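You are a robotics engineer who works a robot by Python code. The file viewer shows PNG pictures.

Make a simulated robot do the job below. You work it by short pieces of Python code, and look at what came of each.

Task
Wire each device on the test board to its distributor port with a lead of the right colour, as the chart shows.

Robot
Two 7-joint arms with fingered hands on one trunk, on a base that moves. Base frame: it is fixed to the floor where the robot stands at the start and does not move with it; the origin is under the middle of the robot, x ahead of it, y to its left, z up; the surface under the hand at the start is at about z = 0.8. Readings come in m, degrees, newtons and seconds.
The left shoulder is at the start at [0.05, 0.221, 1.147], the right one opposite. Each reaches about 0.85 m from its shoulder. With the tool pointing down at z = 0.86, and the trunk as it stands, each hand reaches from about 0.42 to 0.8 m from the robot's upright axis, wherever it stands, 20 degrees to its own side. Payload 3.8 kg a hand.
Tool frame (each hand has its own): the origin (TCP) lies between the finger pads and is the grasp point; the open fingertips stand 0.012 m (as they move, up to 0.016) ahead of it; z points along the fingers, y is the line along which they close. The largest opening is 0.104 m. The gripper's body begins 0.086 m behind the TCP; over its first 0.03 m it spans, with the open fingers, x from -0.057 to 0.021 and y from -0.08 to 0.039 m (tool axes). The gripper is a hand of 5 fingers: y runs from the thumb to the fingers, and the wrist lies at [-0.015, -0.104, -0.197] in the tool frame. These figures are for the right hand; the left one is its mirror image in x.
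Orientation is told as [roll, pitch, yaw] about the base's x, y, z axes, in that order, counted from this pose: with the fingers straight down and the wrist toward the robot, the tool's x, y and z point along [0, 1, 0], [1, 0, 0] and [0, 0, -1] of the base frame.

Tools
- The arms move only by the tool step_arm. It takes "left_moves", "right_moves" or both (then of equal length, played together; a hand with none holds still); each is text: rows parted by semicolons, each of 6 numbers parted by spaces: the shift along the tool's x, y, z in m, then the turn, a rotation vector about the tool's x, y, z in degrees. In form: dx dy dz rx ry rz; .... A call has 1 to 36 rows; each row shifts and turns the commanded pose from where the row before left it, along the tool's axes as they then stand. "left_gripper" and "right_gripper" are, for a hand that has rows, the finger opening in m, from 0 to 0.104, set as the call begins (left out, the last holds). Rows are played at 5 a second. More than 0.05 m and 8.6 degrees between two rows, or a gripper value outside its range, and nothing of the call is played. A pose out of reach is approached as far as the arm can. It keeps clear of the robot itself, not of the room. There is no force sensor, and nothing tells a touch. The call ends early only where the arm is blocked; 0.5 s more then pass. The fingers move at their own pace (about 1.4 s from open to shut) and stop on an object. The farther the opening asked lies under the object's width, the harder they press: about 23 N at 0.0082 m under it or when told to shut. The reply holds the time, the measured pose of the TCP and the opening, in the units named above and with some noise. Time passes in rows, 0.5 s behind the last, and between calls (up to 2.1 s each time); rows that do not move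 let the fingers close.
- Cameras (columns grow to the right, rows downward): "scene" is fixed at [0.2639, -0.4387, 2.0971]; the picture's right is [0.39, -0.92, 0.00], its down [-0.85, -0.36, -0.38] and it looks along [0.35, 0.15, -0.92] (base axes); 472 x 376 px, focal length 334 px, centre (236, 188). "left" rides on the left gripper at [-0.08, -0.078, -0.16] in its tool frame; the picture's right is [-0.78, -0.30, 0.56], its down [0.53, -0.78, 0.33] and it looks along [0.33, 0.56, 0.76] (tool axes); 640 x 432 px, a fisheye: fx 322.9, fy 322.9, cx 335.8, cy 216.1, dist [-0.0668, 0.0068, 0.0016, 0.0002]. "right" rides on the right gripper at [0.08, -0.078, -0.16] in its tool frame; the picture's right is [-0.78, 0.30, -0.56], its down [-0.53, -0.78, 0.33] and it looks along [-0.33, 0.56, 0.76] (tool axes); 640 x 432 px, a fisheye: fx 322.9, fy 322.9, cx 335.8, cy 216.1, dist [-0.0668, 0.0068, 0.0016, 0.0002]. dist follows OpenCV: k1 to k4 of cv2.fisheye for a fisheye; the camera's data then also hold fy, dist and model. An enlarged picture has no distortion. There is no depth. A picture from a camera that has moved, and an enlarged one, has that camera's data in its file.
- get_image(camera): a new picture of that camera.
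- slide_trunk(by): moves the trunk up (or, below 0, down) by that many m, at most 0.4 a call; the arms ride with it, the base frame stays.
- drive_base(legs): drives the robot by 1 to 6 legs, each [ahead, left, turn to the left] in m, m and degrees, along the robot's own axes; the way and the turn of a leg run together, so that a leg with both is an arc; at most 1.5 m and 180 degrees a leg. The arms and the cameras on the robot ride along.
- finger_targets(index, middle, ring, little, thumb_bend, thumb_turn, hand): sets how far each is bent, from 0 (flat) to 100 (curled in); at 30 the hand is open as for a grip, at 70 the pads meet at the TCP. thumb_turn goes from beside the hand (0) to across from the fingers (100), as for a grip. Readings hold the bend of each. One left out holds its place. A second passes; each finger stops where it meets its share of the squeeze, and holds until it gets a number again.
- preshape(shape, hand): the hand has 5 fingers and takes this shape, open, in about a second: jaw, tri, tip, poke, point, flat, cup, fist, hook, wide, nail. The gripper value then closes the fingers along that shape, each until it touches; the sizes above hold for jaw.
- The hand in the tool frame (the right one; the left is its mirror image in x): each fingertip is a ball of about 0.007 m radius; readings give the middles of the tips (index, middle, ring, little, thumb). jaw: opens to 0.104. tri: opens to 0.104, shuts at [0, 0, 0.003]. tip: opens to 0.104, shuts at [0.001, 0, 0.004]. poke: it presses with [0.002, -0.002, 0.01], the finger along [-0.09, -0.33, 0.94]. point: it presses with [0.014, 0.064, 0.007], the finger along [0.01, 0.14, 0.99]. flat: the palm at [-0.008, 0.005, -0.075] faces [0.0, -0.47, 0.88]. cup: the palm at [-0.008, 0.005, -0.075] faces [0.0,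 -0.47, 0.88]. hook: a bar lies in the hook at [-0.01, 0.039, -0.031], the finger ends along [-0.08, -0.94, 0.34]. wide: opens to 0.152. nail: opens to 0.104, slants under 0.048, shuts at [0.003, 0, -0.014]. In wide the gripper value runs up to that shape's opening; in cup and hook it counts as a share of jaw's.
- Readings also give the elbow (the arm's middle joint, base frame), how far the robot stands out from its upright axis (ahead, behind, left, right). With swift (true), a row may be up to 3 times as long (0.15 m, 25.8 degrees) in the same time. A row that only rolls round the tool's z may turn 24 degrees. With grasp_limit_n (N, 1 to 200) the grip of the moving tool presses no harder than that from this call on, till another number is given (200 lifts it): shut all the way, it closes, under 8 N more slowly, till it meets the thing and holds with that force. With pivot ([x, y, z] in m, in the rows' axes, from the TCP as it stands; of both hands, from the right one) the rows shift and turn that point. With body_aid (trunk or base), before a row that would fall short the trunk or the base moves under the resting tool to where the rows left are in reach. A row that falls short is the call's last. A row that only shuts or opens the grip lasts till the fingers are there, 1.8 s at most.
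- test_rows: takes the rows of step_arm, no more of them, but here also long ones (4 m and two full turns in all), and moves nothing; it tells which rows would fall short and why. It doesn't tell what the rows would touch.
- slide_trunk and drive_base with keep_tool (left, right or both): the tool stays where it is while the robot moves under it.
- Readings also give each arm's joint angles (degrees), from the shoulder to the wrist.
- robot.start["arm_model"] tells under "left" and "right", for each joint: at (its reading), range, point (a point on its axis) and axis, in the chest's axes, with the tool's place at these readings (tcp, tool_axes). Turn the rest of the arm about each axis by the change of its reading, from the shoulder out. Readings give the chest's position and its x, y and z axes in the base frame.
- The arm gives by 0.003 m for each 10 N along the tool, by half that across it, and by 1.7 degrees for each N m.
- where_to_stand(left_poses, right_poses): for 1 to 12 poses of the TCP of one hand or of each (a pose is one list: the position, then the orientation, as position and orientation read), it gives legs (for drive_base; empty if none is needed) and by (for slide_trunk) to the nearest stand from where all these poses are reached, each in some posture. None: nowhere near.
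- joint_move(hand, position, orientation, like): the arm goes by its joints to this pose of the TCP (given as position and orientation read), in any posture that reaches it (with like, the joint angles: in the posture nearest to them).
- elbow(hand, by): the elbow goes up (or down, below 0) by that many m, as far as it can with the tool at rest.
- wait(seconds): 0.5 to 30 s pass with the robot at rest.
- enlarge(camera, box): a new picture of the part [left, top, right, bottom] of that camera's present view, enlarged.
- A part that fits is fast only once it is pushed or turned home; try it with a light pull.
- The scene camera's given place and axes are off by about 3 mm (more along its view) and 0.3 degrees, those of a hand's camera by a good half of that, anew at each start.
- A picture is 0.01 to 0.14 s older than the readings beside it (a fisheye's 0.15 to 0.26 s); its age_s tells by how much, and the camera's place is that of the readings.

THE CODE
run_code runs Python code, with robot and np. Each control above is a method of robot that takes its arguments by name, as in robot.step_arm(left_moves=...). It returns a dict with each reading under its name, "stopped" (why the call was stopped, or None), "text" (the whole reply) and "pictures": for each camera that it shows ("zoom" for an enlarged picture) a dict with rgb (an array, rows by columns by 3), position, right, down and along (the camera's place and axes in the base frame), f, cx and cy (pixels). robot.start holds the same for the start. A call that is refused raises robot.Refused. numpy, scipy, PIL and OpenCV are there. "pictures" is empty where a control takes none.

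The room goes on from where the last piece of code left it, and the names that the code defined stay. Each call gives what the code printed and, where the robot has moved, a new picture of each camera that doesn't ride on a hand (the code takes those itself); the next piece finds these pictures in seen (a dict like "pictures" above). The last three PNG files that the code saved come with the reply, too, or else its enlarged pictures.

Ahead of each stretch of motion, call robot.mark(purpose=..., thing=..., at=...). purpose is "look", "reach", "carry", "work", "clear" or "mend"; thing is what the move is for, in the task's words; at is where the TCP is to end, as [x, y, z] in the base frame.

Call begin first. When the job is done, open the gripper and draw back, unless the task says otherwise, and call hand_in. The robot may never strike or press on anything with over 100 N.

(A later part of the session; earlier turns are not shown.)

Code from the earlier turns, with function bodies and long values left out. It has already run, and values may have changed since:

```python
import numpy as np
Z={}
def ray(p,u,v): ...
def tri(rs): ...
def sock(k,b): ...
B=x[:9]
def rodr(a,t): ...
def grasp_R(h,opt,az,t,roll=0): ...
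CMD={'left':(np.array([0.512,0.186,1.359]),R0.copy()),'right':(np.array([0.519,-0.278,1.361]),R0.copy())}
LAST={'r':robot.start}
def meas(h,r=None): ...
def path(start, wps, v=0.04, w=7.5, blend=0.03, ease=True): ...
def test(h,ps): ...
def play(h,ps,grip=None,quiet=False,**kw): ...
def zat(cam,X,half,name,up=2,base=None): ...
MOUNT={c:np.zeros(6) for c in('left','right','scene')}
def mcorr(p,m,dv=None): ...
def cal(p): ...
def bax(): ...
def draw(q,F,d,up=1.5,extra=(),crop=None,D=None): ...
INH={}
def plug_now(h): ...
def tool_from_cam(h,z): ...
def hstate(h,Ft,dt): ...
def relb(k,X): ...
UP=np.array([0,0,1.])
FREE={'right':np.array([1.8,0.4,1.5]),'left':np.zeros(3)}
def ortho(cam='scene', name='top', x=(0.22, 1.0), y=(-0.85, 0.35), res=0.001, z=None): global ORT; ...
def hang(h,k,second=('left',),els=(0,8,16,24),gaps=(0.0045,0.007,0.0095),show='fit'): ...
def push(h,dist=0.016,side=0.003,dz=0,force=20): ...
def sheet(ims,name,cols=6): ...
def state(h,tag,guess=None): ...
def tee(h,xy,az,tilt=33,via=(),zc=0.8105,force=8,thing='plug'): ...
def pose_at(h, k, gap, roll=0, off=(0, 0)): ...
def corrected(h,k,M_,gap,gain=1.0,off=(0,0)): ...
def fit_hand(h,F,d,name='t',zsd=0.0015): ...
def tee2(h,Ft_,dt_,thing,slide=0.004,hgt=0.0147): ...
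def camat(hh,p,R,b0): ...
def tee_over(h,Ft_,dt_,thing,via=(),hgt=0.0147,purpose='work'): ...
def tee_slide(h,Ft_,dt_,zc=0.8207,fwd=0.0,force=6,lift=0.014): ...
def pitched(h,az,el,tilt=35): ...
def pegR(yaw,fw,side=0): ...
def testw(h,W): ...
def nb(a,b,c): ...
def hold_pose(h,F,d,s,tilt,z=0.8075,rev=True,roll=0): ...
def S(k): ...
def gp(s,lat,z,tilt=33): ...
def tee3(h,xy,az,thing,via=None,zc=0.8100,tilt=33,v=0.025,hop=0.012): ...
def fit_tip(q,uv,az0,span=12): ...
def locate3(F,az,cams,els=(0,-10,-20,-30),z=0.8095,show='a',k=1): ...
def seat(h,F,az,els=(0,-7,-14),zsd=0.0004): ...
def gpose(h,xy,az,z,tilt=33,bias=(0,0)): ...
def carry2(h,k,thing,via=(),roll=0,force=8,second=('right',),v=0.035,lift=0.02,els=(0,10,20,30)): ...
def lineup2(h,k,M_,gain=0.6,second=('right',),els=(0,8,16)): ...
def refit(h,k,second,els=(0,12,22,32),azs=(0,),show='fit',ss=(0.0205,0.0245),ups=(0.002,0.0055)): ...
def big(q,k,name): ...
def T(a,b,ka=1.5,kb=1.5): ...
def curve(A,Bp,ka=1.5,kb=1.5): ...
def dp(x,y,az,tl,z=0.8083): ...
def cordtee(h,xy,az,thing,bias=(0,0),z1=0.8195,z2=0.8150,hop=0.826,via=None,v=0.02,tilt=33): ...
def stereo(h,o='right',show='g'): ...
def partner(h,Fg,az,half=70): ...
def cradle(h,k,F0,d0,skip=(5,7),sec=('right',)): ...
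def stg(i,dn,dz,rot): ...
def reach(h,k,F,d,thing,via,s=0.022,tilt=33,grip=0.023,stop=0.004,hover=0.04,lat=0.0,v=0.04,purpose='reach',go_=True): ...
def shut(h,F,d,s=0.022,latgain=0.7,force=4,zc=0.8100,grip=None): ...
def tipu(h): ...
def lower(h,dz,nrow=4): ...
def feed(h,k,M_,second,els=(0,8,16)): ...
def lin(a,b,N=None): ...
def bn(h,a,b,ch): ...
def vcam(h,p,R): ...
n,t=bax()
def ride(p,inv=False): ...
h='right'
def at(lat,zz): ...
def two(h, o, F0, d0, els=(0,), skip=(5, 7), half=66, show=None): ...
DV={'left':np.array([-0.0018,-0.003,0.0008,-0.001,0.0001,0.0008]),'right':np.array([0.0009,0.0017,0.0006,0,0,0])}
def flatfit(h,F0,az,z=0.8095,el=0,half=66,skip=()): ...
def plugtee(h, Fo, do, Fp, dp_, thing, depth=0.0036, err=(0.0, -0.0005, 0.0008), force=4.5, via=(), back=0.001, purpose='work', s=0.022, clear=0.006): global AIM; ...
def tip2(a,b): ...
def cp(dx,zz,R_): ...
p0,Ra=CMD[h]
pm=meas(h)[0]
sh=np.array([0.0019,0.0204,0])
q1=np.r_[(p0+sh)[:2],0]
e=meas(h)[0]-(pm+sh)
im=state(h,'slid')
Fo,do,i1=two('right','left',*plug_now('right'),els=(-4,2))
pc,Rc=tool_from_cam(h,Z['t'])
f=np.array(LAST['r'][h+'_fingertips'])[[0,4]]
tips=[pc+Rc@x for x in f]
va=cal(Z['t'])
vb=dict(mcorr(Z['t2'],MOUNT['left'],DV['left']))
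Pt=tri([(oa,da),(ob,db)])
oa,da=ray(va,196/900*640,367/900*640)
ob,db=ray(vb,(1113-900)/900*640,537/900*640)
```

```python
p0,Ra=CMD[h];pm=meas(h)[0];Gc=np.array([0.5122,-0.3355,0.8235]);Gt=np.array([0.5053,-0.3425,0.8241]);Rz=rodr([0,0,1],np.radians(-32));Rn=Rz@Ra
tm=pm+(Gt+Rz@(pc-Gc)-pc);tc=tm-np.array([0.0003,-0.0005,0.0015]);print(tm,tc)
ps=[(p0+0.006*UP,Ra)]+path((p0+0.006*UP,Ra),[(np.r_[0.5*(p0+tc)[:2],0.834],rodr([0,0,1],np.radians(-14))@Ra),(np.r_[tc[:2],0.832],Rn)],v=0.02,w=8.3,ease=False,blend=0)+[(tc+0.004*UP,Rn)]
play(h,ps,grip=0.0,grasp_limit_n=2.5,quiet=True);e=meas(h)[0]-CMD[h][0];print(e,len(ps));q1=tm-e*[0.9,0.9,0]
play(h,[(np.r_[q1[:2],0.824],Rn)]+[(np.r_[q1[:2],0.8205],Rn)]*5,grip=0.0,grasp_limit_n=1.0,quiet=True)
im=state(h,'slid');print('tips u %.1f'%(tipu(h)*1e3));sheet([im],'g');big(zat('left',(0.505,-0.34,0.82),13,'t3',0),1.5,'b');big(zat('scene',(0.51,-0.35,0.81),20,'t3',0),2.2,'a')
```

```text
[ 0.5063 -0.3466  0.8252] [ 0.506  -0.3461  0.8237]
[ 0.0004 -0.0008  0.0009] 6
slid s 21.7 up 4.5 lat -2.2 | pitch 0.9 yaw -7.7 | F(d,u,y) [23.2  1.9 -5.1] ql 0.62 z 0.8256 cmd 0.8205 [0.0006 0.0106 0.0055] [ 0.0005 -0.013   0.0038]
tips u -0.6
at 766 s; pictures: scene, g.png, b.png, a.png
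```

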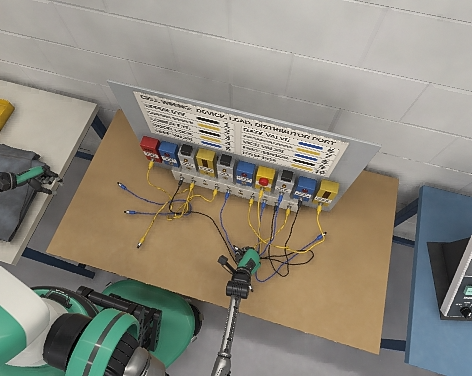

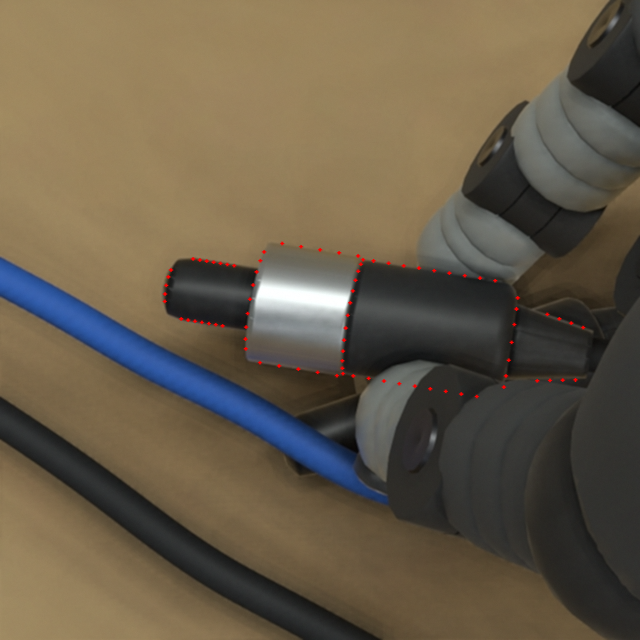

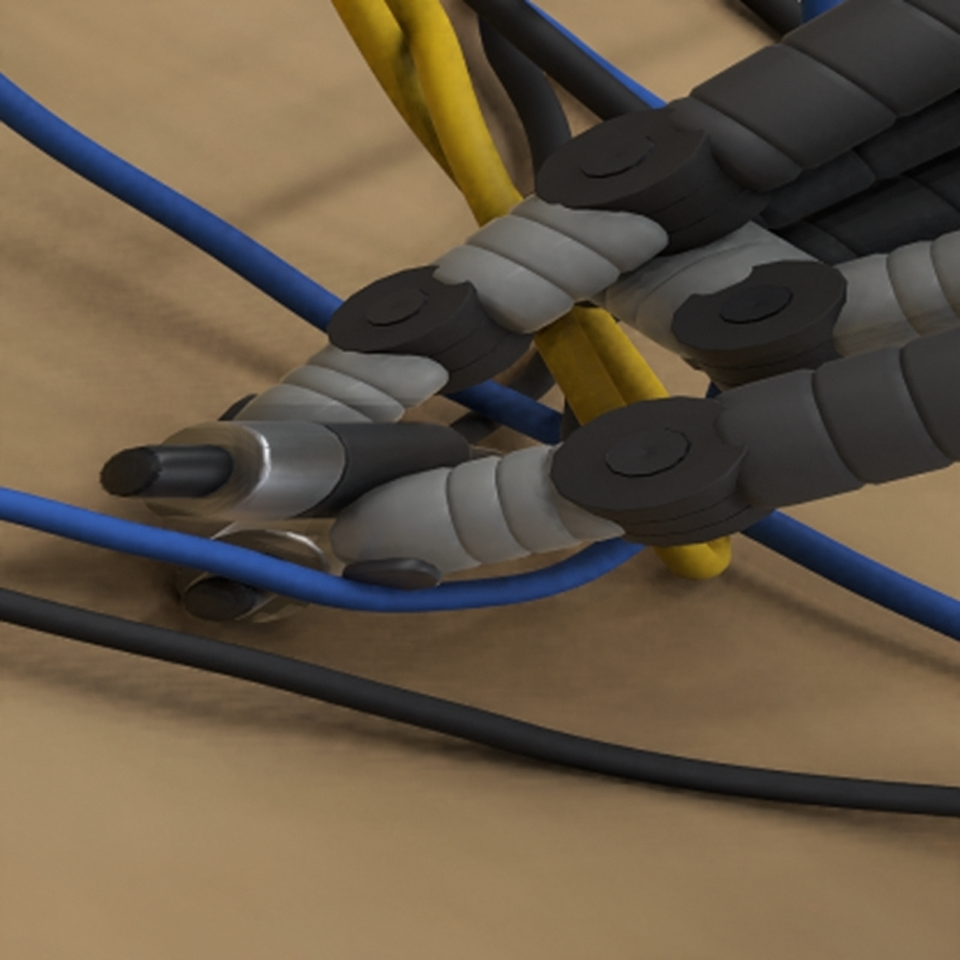

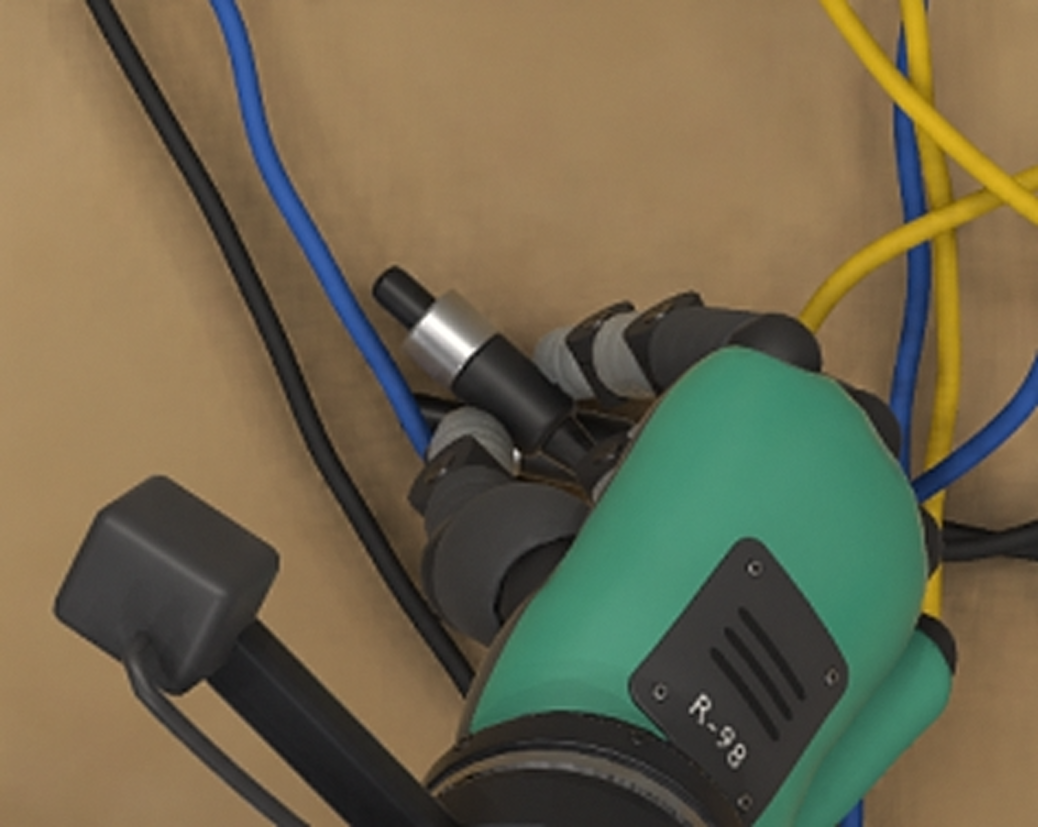

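```python
print(LAST['r']['right_opening']);p0,Ra=CMD[h];p1=np.r_[p0[:2],0.8212]
r=play(h,[(p1,Ra)]*2,grip=0.0125,quiet=True);print(r['right_position'],r['right_opening'],np.array(r['right_fingertips'])[[0,4]])
play(h,[(p1,Ra)]*3,grip=0.0,grasp_limit_n=2.0,quiet=True)
im=state(h,'closed');print('tips u %.1f'%(tipu(h)*1e3));sheet([im],'g');big(zat('left',(0.505,-0.34,0.82),13,'t3',0),1.5,'b')
```

```text
0.0008
[0.5064, -0.3479, 0.8218] 0.0155 [[ 0.0017  0.0142  0.0034]
 [ 0.0001 -0.0147  0.0032]]
closed s 19.5 up 6.4 lat -0.5 | pitch 1.0 yaw -14.9 | F(d,u,y) [20.5  3.9 -5.5] ql 0.44 z 0.8218 cmd 0.8212 [0.     0.0132 0.0044] [-0.0001 -0.0126  0.0032]
tips u -0.3
at 768 s; pictures: scene, g.png, b.png
```

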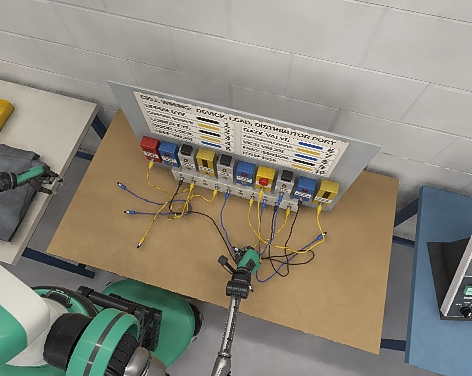

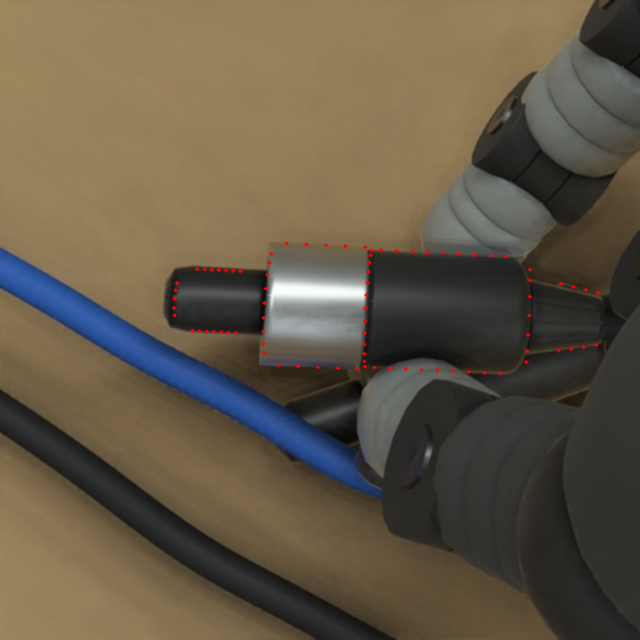

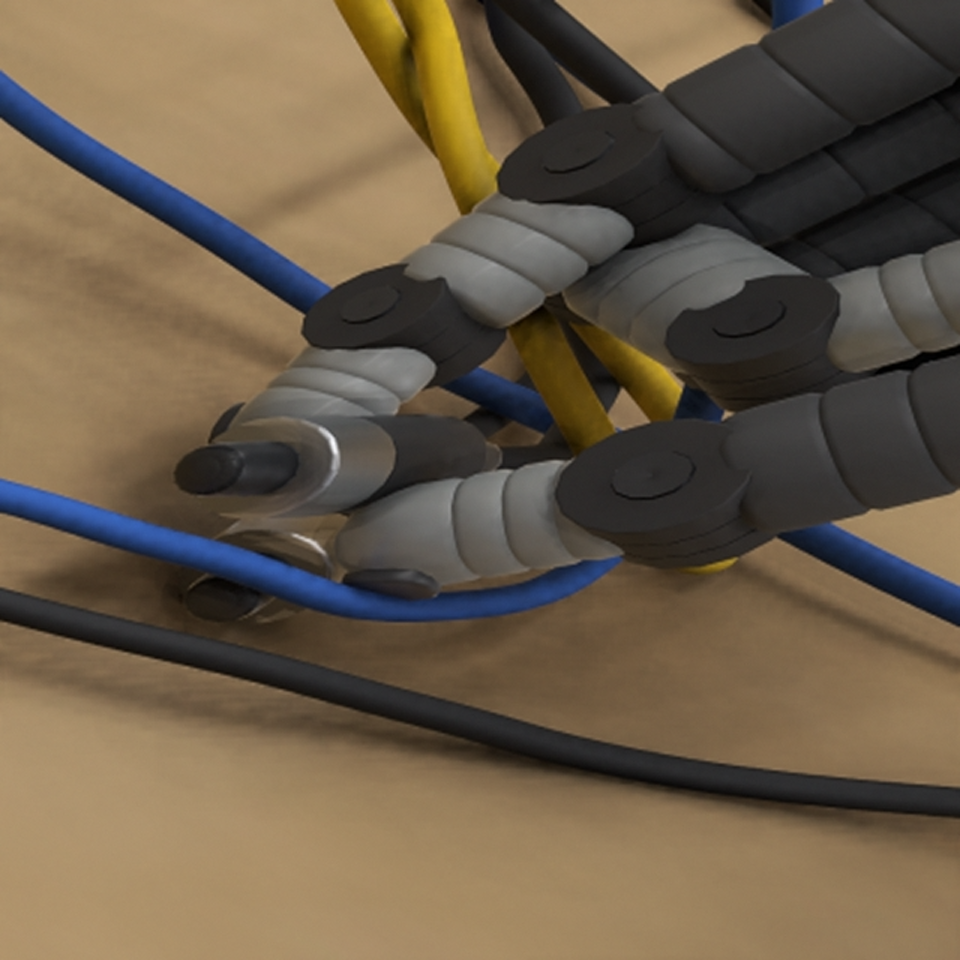

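```python
h='right';k=3;p0,Ra=CMD[h]
W=[(p0+np.array([0.002,0.012,0.018]),Ra),(np.array([0.515,-0.27,0.85]),grasp_R(h,'B',90,33,0)),(np.array([0.505,-0.15,0.865]),grasp_R(h,'B',102,33,0)),(np.array([0.505,-0.045,0.878]),grasp_R(h,'B',98,34,0))]
ps=path(CMD[h],W,v=0.028,w=6,blend=0.02);tx=test(h,ps)['text'];print(len(ps),tx.split('\n')[0])
if tx.startswith('every'):
    robot.mark(purpose='carry',thing='black lead to port 3',at=(sock(3,B)-0.04*n).tolist())
    play(h,[CMD[h]]+ps+[ps[-1]]*2,grip=0.0,grasp_limit_n=7)
    im=state(h,'pulled');sheet([im],'g');ortho('scene','top',x=(0.25,0.8),y=(-0.75,0.3))
```

```text
15 every row is in reach
right t 771.5 pos [ 0.506  -0.0465  0.8816] err mm [ 1.  -1.5  3.6] rot [ 0.1  0.  -0.1] open 0.0124 q [11.2, 44.1, -27.3, 114.6, 45.6, -48.2, 44.6] 
pulled s 20.8 up 6.3 lat 0.0 | pitch 7.7 yaw -12.0 | F(d,u,y) [21.3  6.2 -4.3] ql 0.60 z 0.8816 cmd 0.8780 [0.001  0.0122 0.0045] [-0.0003 -0.0116  0.0019]
at 772 s; pictures: scene, g.png, top.png
```

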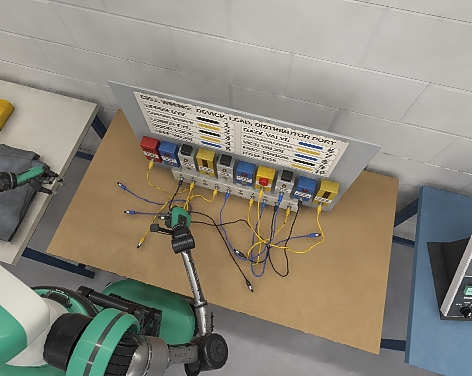

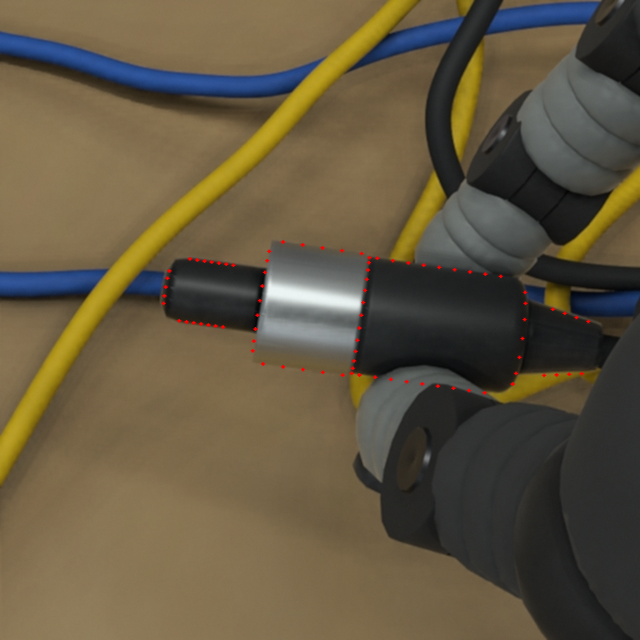

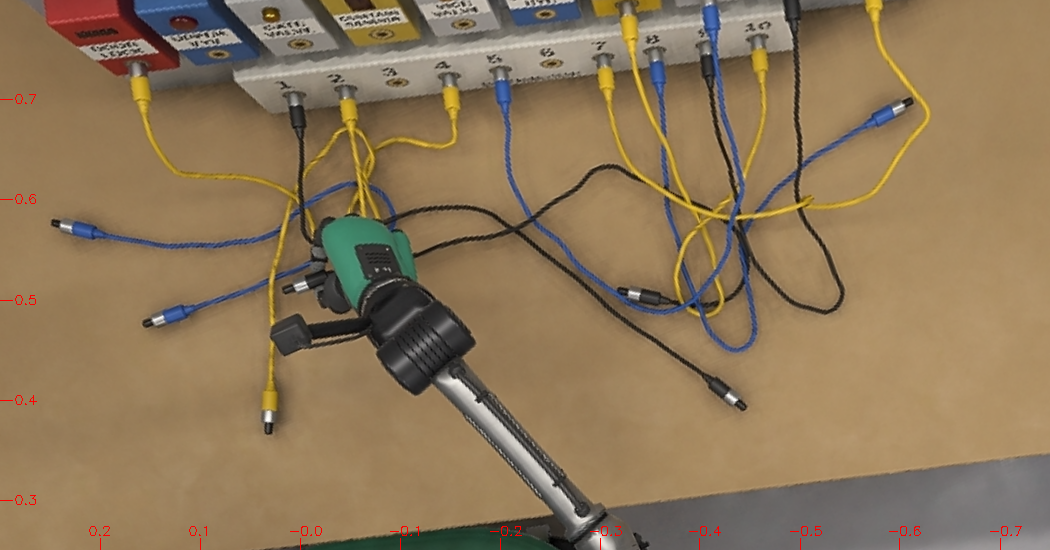

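```python
INH[h]=(INH[h][0]-0.003*np.array([np.sin(np.radians(35)),0,-np.cos(np.radians(35))]),INH[h][1])
via=[(np.array([0.555,-0.10,0.89]),grasp_R(h,'B',45,34,3)),(np.array([0.615,-0.118,0.878]),grasp_R(h,'B',3,34,8))]
M_=carry2(h,k,'black lead',via=via,roll=8,force=7,lift=0.002,second=('left',))
```

```text
18 every row is in reach
right t 775.8 pos [ 0.6576 -0.1169  0.8474] err mm [ 1.5 -0.9  0.6] rot [ 0.1  0.1 -0.2] open 0.0124 q [34.6, 5.6, -29.2, 74.2, -21.2, -93.6, 134.8] 
tips [0.001  0.0122 0.0045] [-0.0003 -0.0116  0.0019]
ring [-20.5  -3.    2.1] tip [-9.4 -3.   3.9] az/el [0.1 9.2] ql 0.46 s 21.4 up 5.0 lat 0.3 | pitch 9.9 yaw -12.3 | F(d,u,y) [21.7  5.8 -4.3] | tool-cmd [ 3.1 -0.9  2.1]
at 777 s; pictures: scene, fit.png
```

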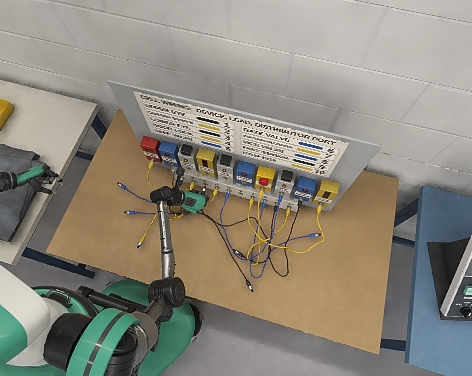

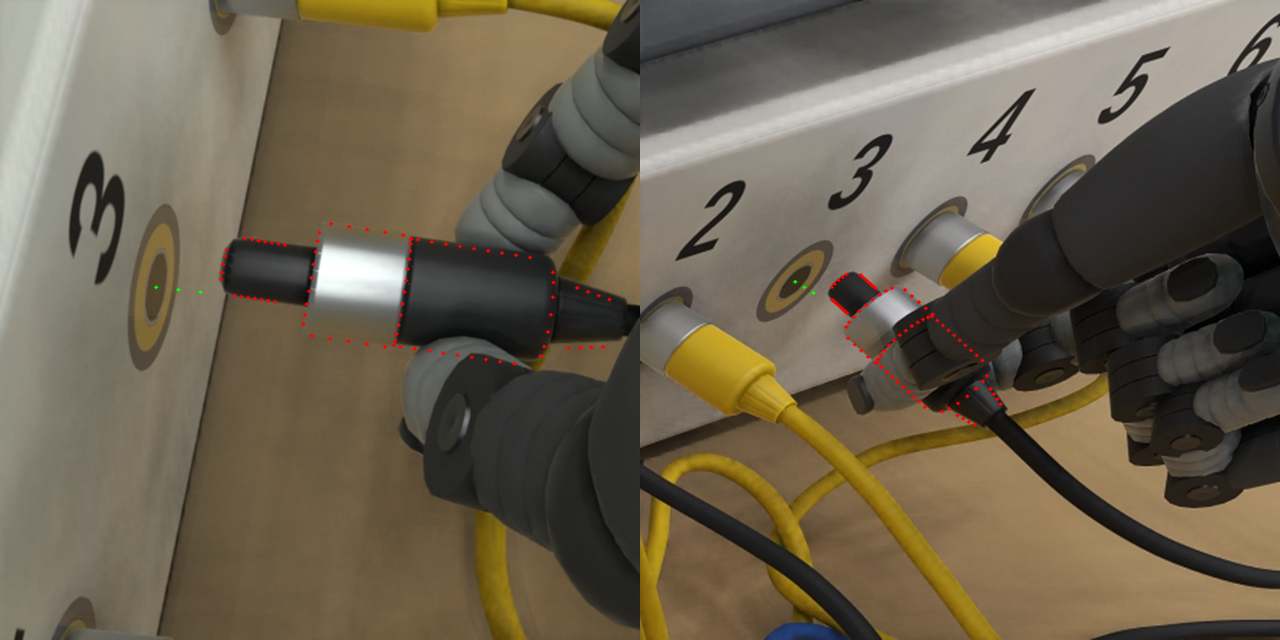

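```python
import inspect
M_=feed(h,k,M_,('left',))
```

```text
ring [-14.8   0.2  -0.8] tip [-3.6  0.3  0.7] az/el [0.4 7.7] ql 0.46 s 21.2 up 4.8 lat 0.6 | pitch 9.2 yaw -12.6 | F(d,u,y) [21.8  5.3 -4. ] | tool-cmd [ 2.3 -0.5  3.2]
ring [-8.4 -0.4 -0.3] az/el [2.3 1.7] ql 0.46 s 18.8 up 5.4 lat 0.8 | pitch 3.2 yaw -13.8 | F(d,u,y) [20.1  3.6 -3.6] | tool-cmd [ 1.9 -1.2  1.8]
at 779 s; pictures: scene, fit.png
```

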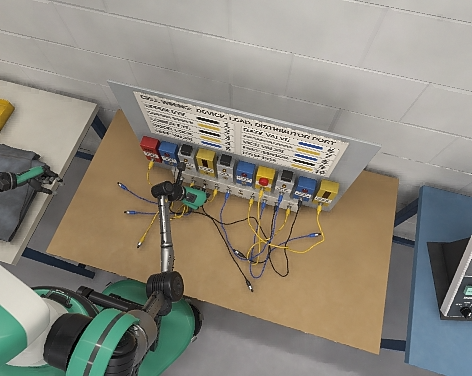

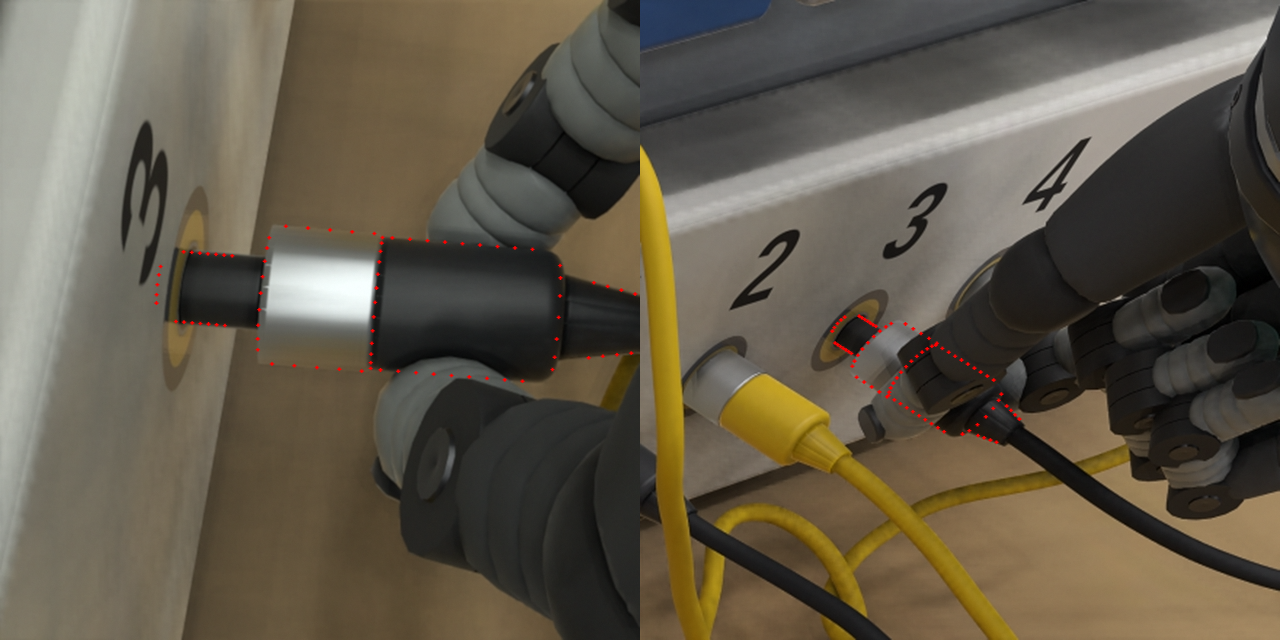

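```python
r=push(h,0.005,side=0.001,dz=0.0018,force=7)
M_=hang(h,k,('left',),els=(0,),gaps=(.002,.0045,.007))
```

```text
right t 780.2 pos [ 0.6751 -0.1107  0.8505] err mm [-0.5 -0.9  1.7] rot [ 0.   0.2 -0.2] open 0.0116 q [39.2, 3.2, -28.6, 67.0, -20.7, -92.6, 133.9] 
ring [-5.3 -0.2  0.6] az/el [ 0.7 -2.1] ql 0.44 s 17.6 up 5.5 lat 1.6 | pitch -0.2 yaw -11.6 | F(d,u,y) [19.6  2.6 -1.9] | tool-cmd [ 0.9 -0.3  2.5]
at 780 s; pictures: scene, fit.png
```

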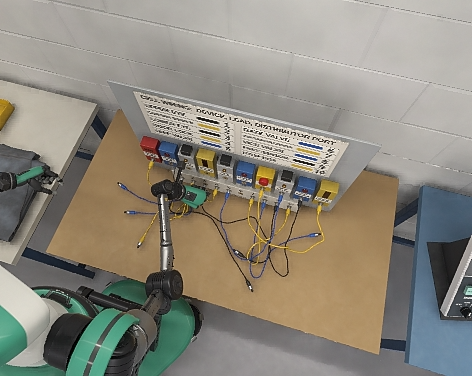

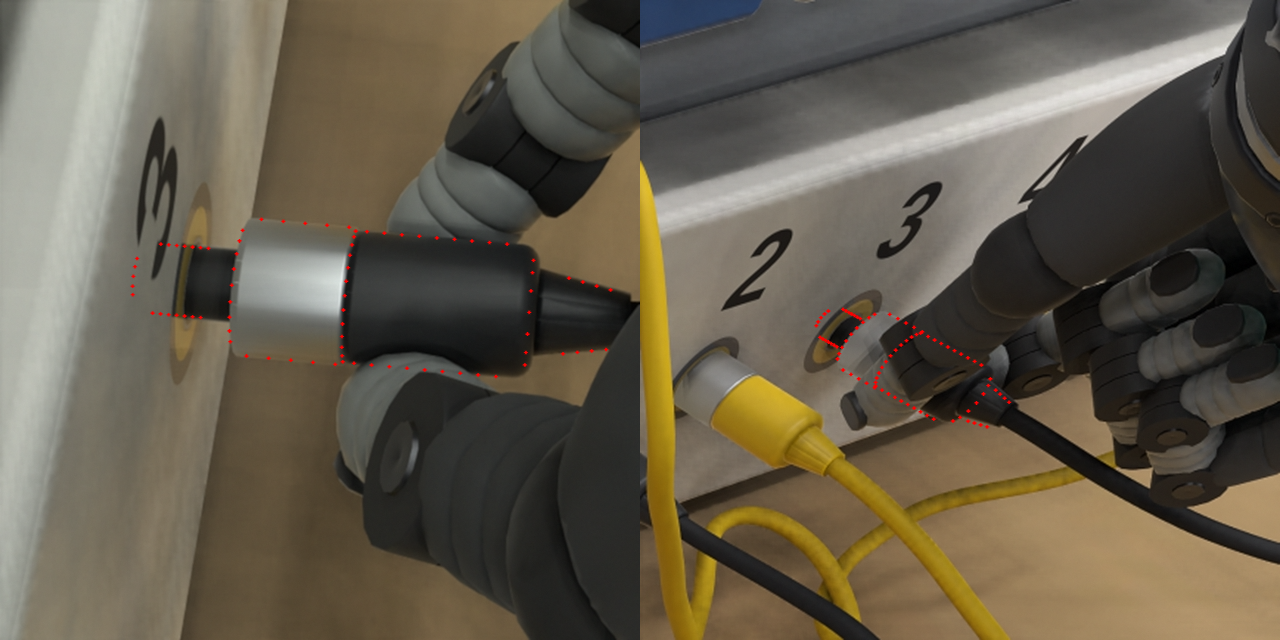

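```python
r=push(h,0.012,side=0.004,dz=0.0,force=16)
print(np.array(r[h+'_fingertips'])[[0,4]])
M_=hang(h,k,('left',),els=(0,),gaps=(0,.002,.0045))
```

```text
right t 781.3 pos [ 0.6827 -0.1078  0.8452] err mm [-4.3 -3.4 -3.6] rot [ 0.1  0.8 -0.6] open 0.0096 q [41.6, 1.7, -28.5, 61.8, -20.7, -91.1, 134.6] 
[[ 0.0064  0.0127  0.0041]
 [-0.0044 -0.0042 -0.0003]]
ring [-4.5 -0.5  0.4] az/el [ 3.4 -1.7] ql 0.29 s 9.2 up 10.4 lat 3.4 | pitch 0.3 yaw -14.9 | F(d,u,y) [11.7  7.6  1. ] | tool-cmd [-2.3 -2.4 -2.6]
at 781 s; pictures: scene, fit.png
```

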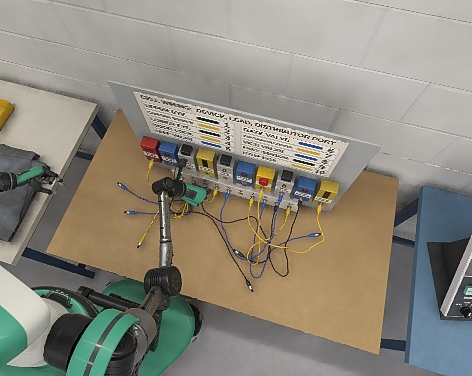

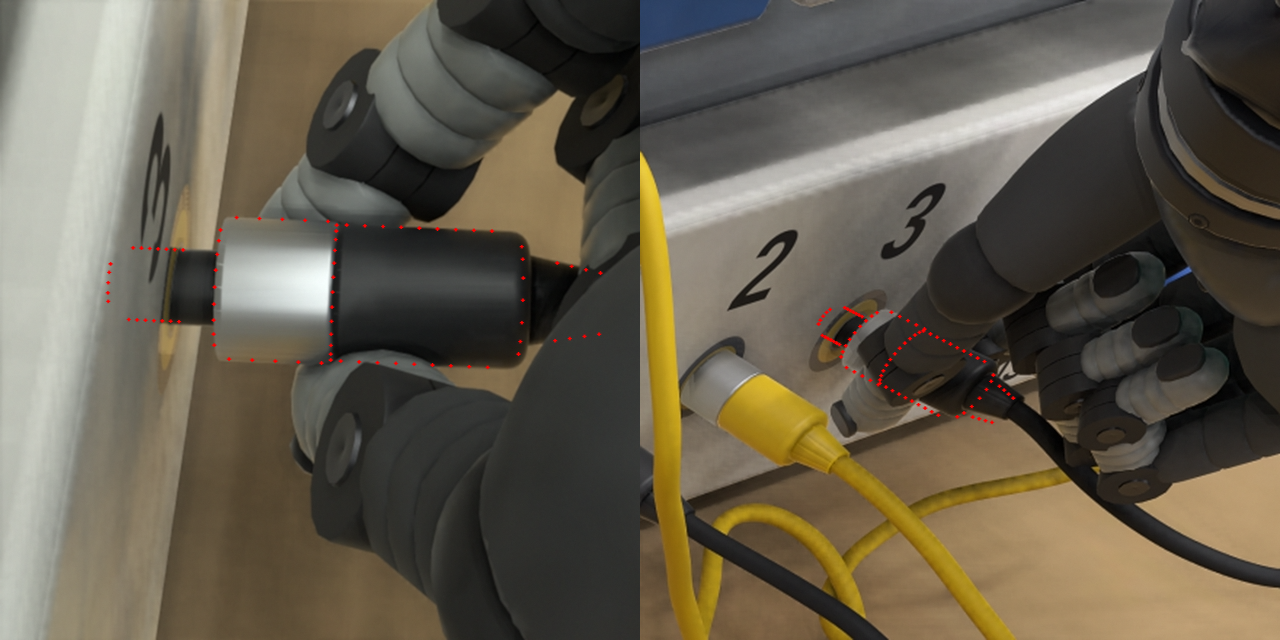

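```python
import linecache
ks=sorted([k_ for k_ in linecache.cache if k_.startswith('code')],key=lambda s:int(s[4:]))
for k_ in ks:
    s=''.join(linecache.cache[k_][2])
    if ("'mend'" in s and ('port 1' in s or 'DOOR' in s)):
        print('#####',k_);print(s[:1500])
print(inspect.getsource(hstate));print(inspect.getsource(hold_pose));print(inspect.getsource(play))
print(CMD[h][0],relb(k,CMD[h][0]),relb(k,M_[2][0]),FREE[h])
```

```text
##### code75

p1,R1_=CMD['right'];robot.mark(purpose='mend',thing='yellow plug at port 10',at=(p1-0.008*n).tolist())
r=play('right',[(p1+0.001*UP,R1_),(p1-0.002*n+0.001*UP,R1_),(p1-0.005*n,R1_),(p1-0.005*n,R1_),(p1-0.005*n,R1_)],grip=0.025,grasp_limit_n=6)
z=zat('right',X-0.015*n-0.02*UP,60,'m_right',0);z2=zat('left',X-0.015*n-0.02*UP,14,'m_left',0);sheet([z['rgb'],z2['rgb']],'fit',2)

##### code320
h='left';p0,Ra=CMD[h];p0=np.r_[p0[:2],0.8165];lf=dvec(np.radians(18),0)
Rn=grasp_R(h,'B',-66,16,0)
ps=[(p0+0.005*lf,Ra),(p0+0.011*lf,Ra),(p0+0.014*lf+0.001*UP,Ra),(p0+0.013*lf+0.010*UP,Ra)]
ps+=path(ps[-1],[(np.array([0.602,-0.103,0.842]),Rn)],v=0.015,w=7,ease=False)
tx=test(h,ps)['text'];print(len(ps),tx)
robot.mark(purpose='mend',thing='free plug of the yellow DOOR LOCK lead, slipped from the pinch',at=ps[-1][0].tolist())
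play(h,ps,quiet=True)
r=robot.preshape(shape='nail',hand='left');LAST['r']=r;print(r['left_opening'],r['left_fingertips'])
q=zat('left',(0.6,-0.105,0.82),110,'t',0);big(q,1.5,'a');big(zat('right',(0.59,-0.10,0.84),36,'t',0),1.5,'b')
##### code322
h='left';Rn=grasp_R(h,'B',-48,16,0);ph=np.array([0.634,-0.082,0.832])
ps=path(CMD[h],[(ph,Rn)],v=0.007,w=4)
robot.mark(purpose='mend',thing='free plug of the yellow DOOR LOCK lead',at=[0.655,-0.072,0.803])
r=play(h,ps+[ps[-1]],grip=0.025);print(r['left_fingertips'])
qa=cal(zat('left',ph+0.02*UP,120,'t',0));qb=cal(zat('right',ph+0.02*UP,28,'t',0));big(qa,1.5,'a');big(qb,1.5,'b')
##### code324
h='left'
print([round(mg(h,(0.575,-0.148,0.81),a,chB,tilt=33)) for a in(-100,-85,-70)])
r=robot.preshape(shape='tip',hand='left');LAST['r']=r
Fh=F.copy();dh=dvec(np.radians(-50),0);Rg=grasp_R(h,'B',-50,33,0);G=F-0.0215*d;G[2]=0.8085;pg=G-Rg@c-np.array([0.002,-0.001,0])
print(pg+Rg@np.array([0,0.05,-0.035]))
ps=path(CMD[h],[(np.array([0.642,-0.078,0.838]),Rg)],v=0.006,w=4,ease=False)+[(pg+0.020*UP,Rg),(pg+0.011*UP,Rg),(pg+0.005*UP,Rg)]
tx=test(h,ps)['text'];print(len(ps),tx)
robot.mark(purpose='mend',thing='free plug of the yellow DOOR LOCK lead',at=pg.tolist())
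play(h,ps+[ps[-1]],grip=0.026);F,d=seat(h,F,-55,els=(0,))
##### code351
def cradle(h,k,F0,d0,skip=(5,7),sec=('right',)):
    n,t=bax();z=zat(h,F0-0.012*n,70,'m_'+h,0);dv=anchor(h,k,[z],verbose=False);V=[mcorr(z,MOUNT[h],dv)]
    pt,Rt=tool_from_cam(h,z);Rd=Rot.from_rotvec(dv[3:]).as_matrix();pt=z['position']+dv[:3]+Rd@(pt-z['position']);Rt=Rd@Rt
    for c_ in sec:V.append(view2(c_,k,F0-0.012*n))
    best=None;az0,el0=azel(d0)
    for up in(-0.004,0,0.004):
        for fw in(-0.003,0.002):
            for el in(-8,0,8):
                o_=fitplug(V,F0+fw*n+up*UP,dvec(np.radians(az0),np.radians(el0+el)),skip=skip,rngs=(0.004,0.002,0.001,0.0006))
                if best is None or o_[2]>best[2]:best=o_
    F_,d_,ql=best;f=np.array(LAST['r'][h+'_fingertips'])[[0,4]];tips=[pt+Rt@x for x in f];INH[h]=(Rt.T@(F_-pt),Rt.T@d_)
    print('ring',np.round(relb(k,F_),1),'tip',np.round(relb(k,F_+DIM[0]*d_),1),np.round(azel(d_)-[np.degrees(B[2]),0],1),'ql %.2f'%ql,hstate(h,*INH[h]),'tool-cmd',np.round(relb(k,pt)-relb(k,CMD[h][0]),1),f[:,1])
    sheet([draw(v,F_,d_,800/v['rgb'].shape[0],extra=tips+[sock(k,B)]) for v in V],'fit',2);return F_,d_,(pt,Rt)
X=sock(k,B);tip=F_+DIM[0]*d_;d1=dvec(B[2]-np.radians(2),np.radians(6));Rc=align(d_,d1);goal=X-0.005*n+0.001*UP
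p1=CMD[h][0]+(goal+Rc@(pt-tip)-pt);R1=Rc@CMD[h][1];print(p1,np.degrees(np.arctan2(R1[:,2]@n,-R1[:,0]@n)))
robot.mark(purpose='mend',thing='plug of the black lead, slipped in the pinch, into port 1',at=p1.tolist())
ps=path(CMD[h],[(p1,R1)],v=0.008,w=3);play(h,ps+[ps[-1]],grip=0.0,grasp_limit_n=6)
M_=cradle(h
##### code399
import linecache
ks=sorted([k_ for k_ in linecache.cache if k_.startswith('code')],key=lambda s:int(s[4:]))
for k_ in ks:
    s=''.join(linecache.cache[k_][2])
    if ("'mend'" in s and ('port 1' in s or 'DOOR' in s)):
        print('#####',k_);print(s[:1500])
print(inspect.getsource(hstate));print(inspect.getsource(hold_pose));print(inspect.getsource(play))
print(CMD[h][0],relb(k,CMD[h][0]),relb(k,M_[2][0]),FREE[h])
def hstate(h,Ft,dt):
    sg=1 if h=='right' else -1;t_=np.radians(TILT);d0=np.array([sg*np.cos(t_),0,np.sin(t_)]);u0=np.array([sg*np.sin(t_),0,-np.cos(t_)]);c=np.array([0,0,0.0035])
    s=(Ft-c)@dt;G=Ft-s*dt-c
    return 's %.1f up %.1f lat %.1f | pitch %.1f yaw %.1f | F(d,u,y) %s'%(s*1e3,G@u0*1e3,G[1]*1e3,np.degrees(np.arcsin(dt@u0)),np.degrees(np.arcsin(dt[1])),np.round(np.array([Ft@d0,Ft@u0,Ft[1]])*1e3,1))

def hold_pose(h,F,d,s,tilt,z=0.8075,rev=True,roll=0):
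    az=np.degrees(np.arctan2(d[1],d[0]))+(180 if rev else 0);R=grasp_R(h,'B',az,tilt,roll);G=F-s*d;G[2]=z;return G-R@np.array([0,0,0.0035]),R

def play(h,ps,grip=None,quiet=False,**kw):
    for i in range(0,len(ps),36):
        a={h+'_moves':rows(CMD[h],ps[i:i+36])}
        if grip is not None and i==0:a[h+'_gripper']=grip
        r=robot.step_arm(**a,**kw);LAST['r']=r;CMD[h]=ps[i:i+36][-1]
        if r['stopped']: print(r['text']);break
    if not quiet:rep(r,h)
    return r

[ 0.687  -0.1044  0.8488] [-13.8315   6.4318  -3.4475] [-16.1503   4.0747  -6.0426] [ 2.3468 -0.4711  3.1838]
at 781 s; pictures: none, as the robot has not moved
```

```python
n,t=bax();X=sock(k,B);p1,R1=CMD[h]
ps=[X+nb(-17.5,3.0,-5.0),X+nb(-23,1.2,-3.6),X+nb(-31,0.7,-3.0)]
robot.mark(purpose='mend',thing='plug of the black lead, slipped in the pinch at port 3',at=ps[-1].tolist())
r=play(h,[(p,R1) for p in ps+[ps[-1]]*2],grip=0.021);print(np.array(r[h+'_fingertips'])[[0,4]])
M_=hang(h,k,('left',),els=(0,8),gaps=(.0045,.007))
```

```text
right t 782.7 pos [ 0.6723 -0.1131  0.8506] err mm [ 1.7 -0.9  1.4] rot [ 0.2 -0.1 -0.1] open 0.0233 q [38.2, 3.5, -28.3, 68.6, -21.0, -92.8, 133.6] 
[[ 0.0003  0.0184  0.0046]
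 [ 0.0001 -0.019   0.0026]]
ring [-4.9 -0.3  0.5] az/el [ 2.2 -1.5] ql 0.46 s 20.8 up 4.8 lat 1.0 | pitch 0.0 yaw -13.1 | F(d,u,y) [22.5  1.9 -3.7] | tool-cmd [ 3.3 -0.1  2.4]
at 783 s; pictures: scene, fit.png
```

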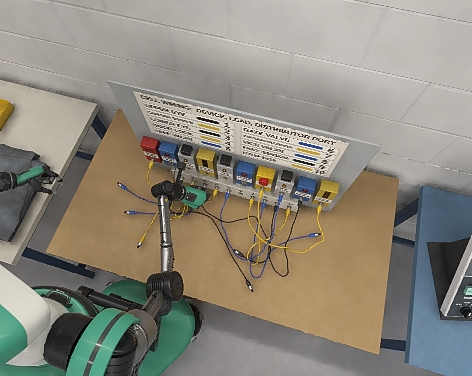

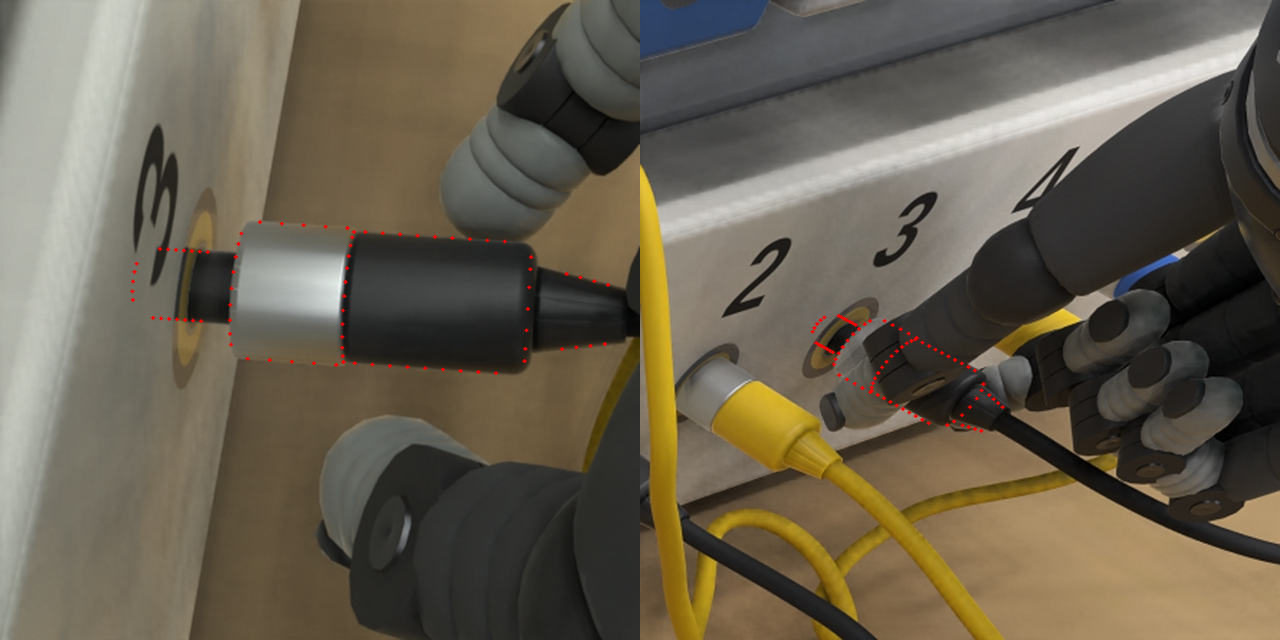

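```python
p1,R1=CMD[h];p2=p1+nb(-1.2,0,2.6)
play(h,[(p2,R1)],quiet=True);r=play(h,[(p2,R1)]*3,grip=0.0,grasp_limit_n=12);print(np.array(r[h+'_fingertips'])[[0,4]])
M_=hang(h,k,('left',),els=(0,),gaps=(.0045,.007))
```

```text
right t 785.2 pos [ 0.672  -0.1137  0.8531] err mm [ 2.6 -1.4  1.3] rot [ 0.1 -0.1 -0.1] open 0.0098 q [38.0, 3.7, -28.2, 69.4, -21.0, -93.4, 133.3] 
[[ 0.0014  0.011   0.0042]
 [ 0.0001 -0.0126  0.0021]]
ring [-5.4  0.1  0.6] az/el [-0.3 -3.4] ql 0.48 s 21.6 up 2.9 lat -0.4 | pitch -1.4 yaw -10.3 | F(d,u,y) [23.3 -0.5 -4.3] | tool-cmd [ 3.2 -0.5  2.3]
at 785 s; pictures: scene, fit.png
```

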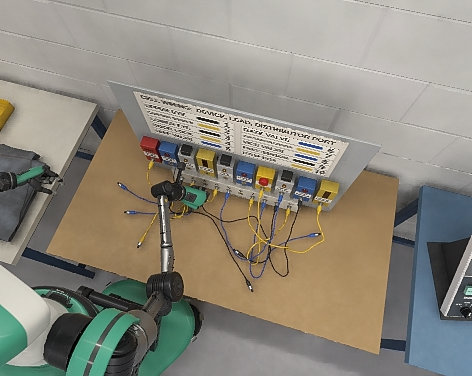

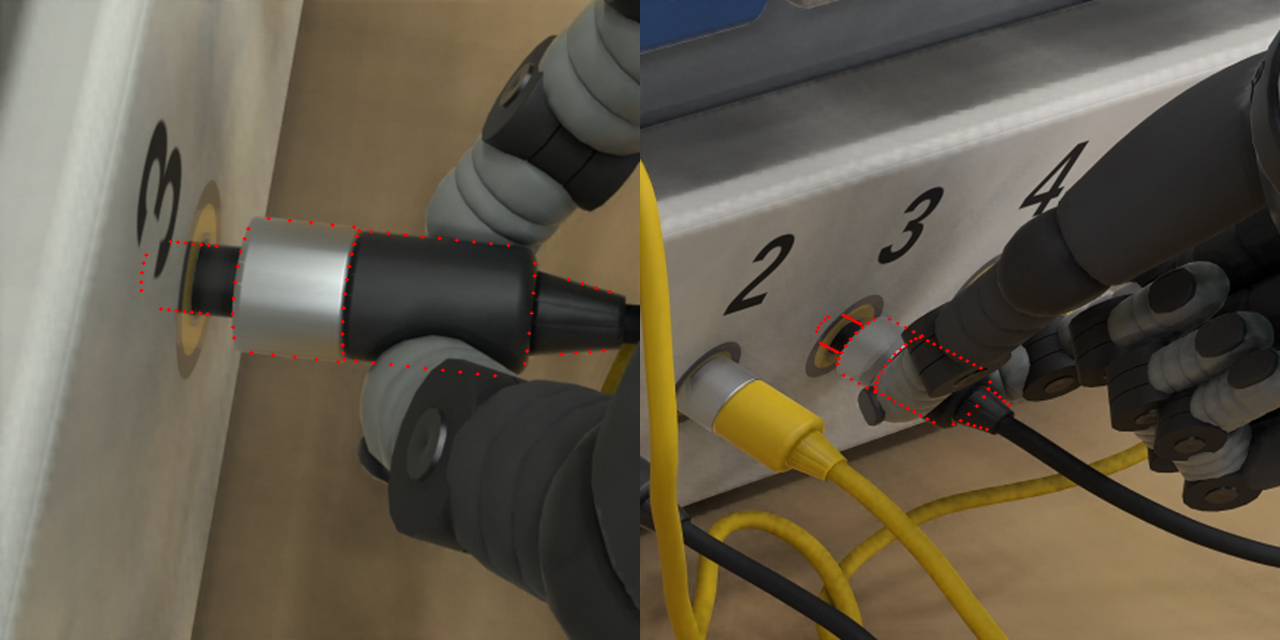

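```python
robot.mark(purpose='work',thing='plug into port 3',at=(CMD[h][0]+0.013*n).tolist())
r=push(h,0.013,side=0.004,dz=-0.001,force=19);print(np.array(r[h+'_fingertips'])[[0,4]])
M_=hang(h,k,('left',),els=(0,),gaps=(0,.002,.0045))
```

```text
right t 786.3 pos [ 0.6772 -0.1101  0.8526] err mm [-4.7 -3.4  1.8] rot [-0.   0.3 -0.4] open 0.0094 q [40.2, 2.3, -28.1, 65.2, -21.2, -92.3, 133.8] 
[[ 0.0004  0.0112  0.0043]
 [-0.0019 -0.0109  0.0016]]
ring [-1.8  0.4 -0. ] az/el [-2.   0.7] ql 0.34 s 19.2 up 2.4 lat 1.1 | pitch 3.3 yaw -9.7 | F(d,u,y) [20.9  0.7 -2.2] | tool-cmd [-3.5 -2.3  1.9]
at 786 s; pictures: scene, fit.png
```

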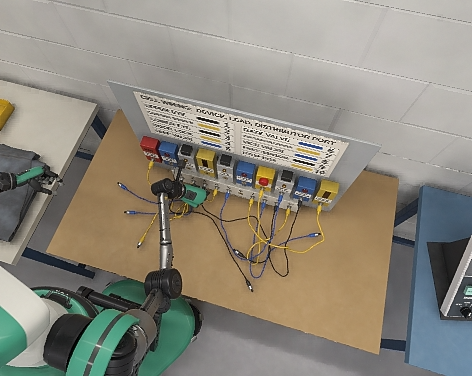

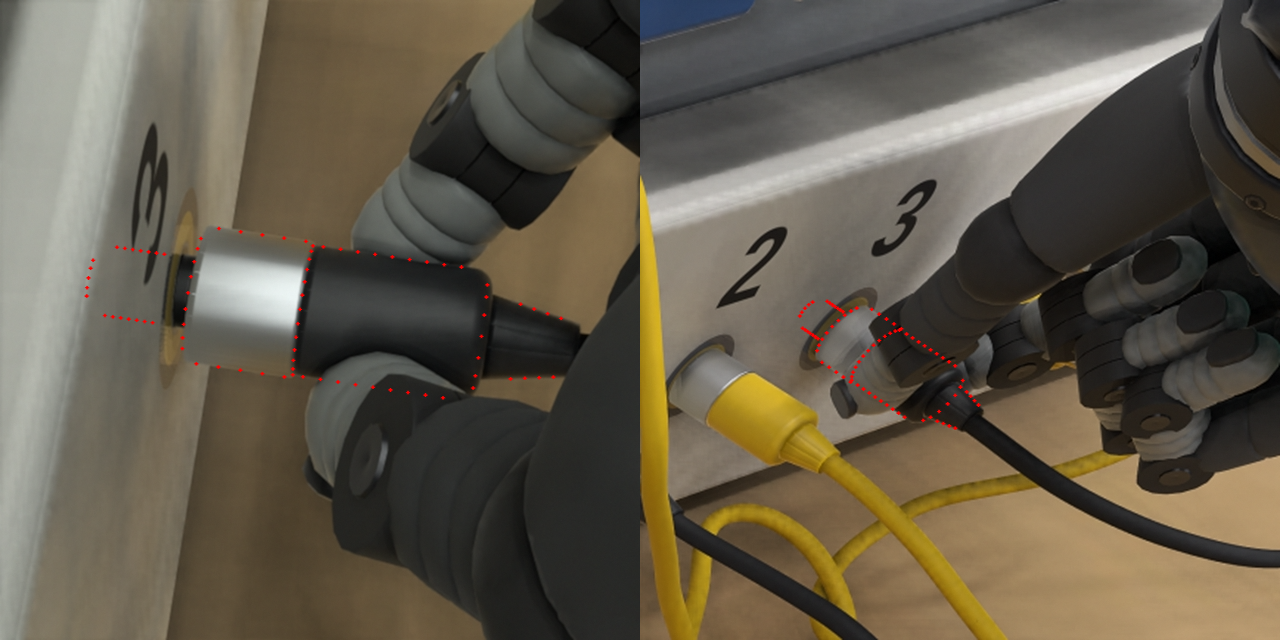

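```python
r=push(h,0.0045,side=-0.0005,dz=0.0,force=22);print(np.array(r[h+'_fingertips'])[[0,4]])
M_=hang(h,k,('left',),els=(0,),gaps=(0,.002,.0045))
```

```text
right t 787.0 pos [ 0.6807 -0.1103  0.8525] err mm [-5.7 -3.9  1.7] rot [ 0.1  0.4 -0.7] open 0.009 q [41.0, 2.0, -28.0, 63.8, -21.1, -92.0, 133.7] 
[[ 0.0006  0.0125  0.0044]
 [-0.0031 -0.0087  0.0021]]
ring [-0.4  0.2 -0. ] az/el [-0.9  0.1] ql 0.33 s 17.5 up 2.5 lat 1.4 | pitch 2.7 yaw -10.8 | F(d,u,y) [19.3  0.5 -1.9] | tool-cmd [-5.  -2.3  2.1]
at 787 s; pictures: scene, fit.png
```

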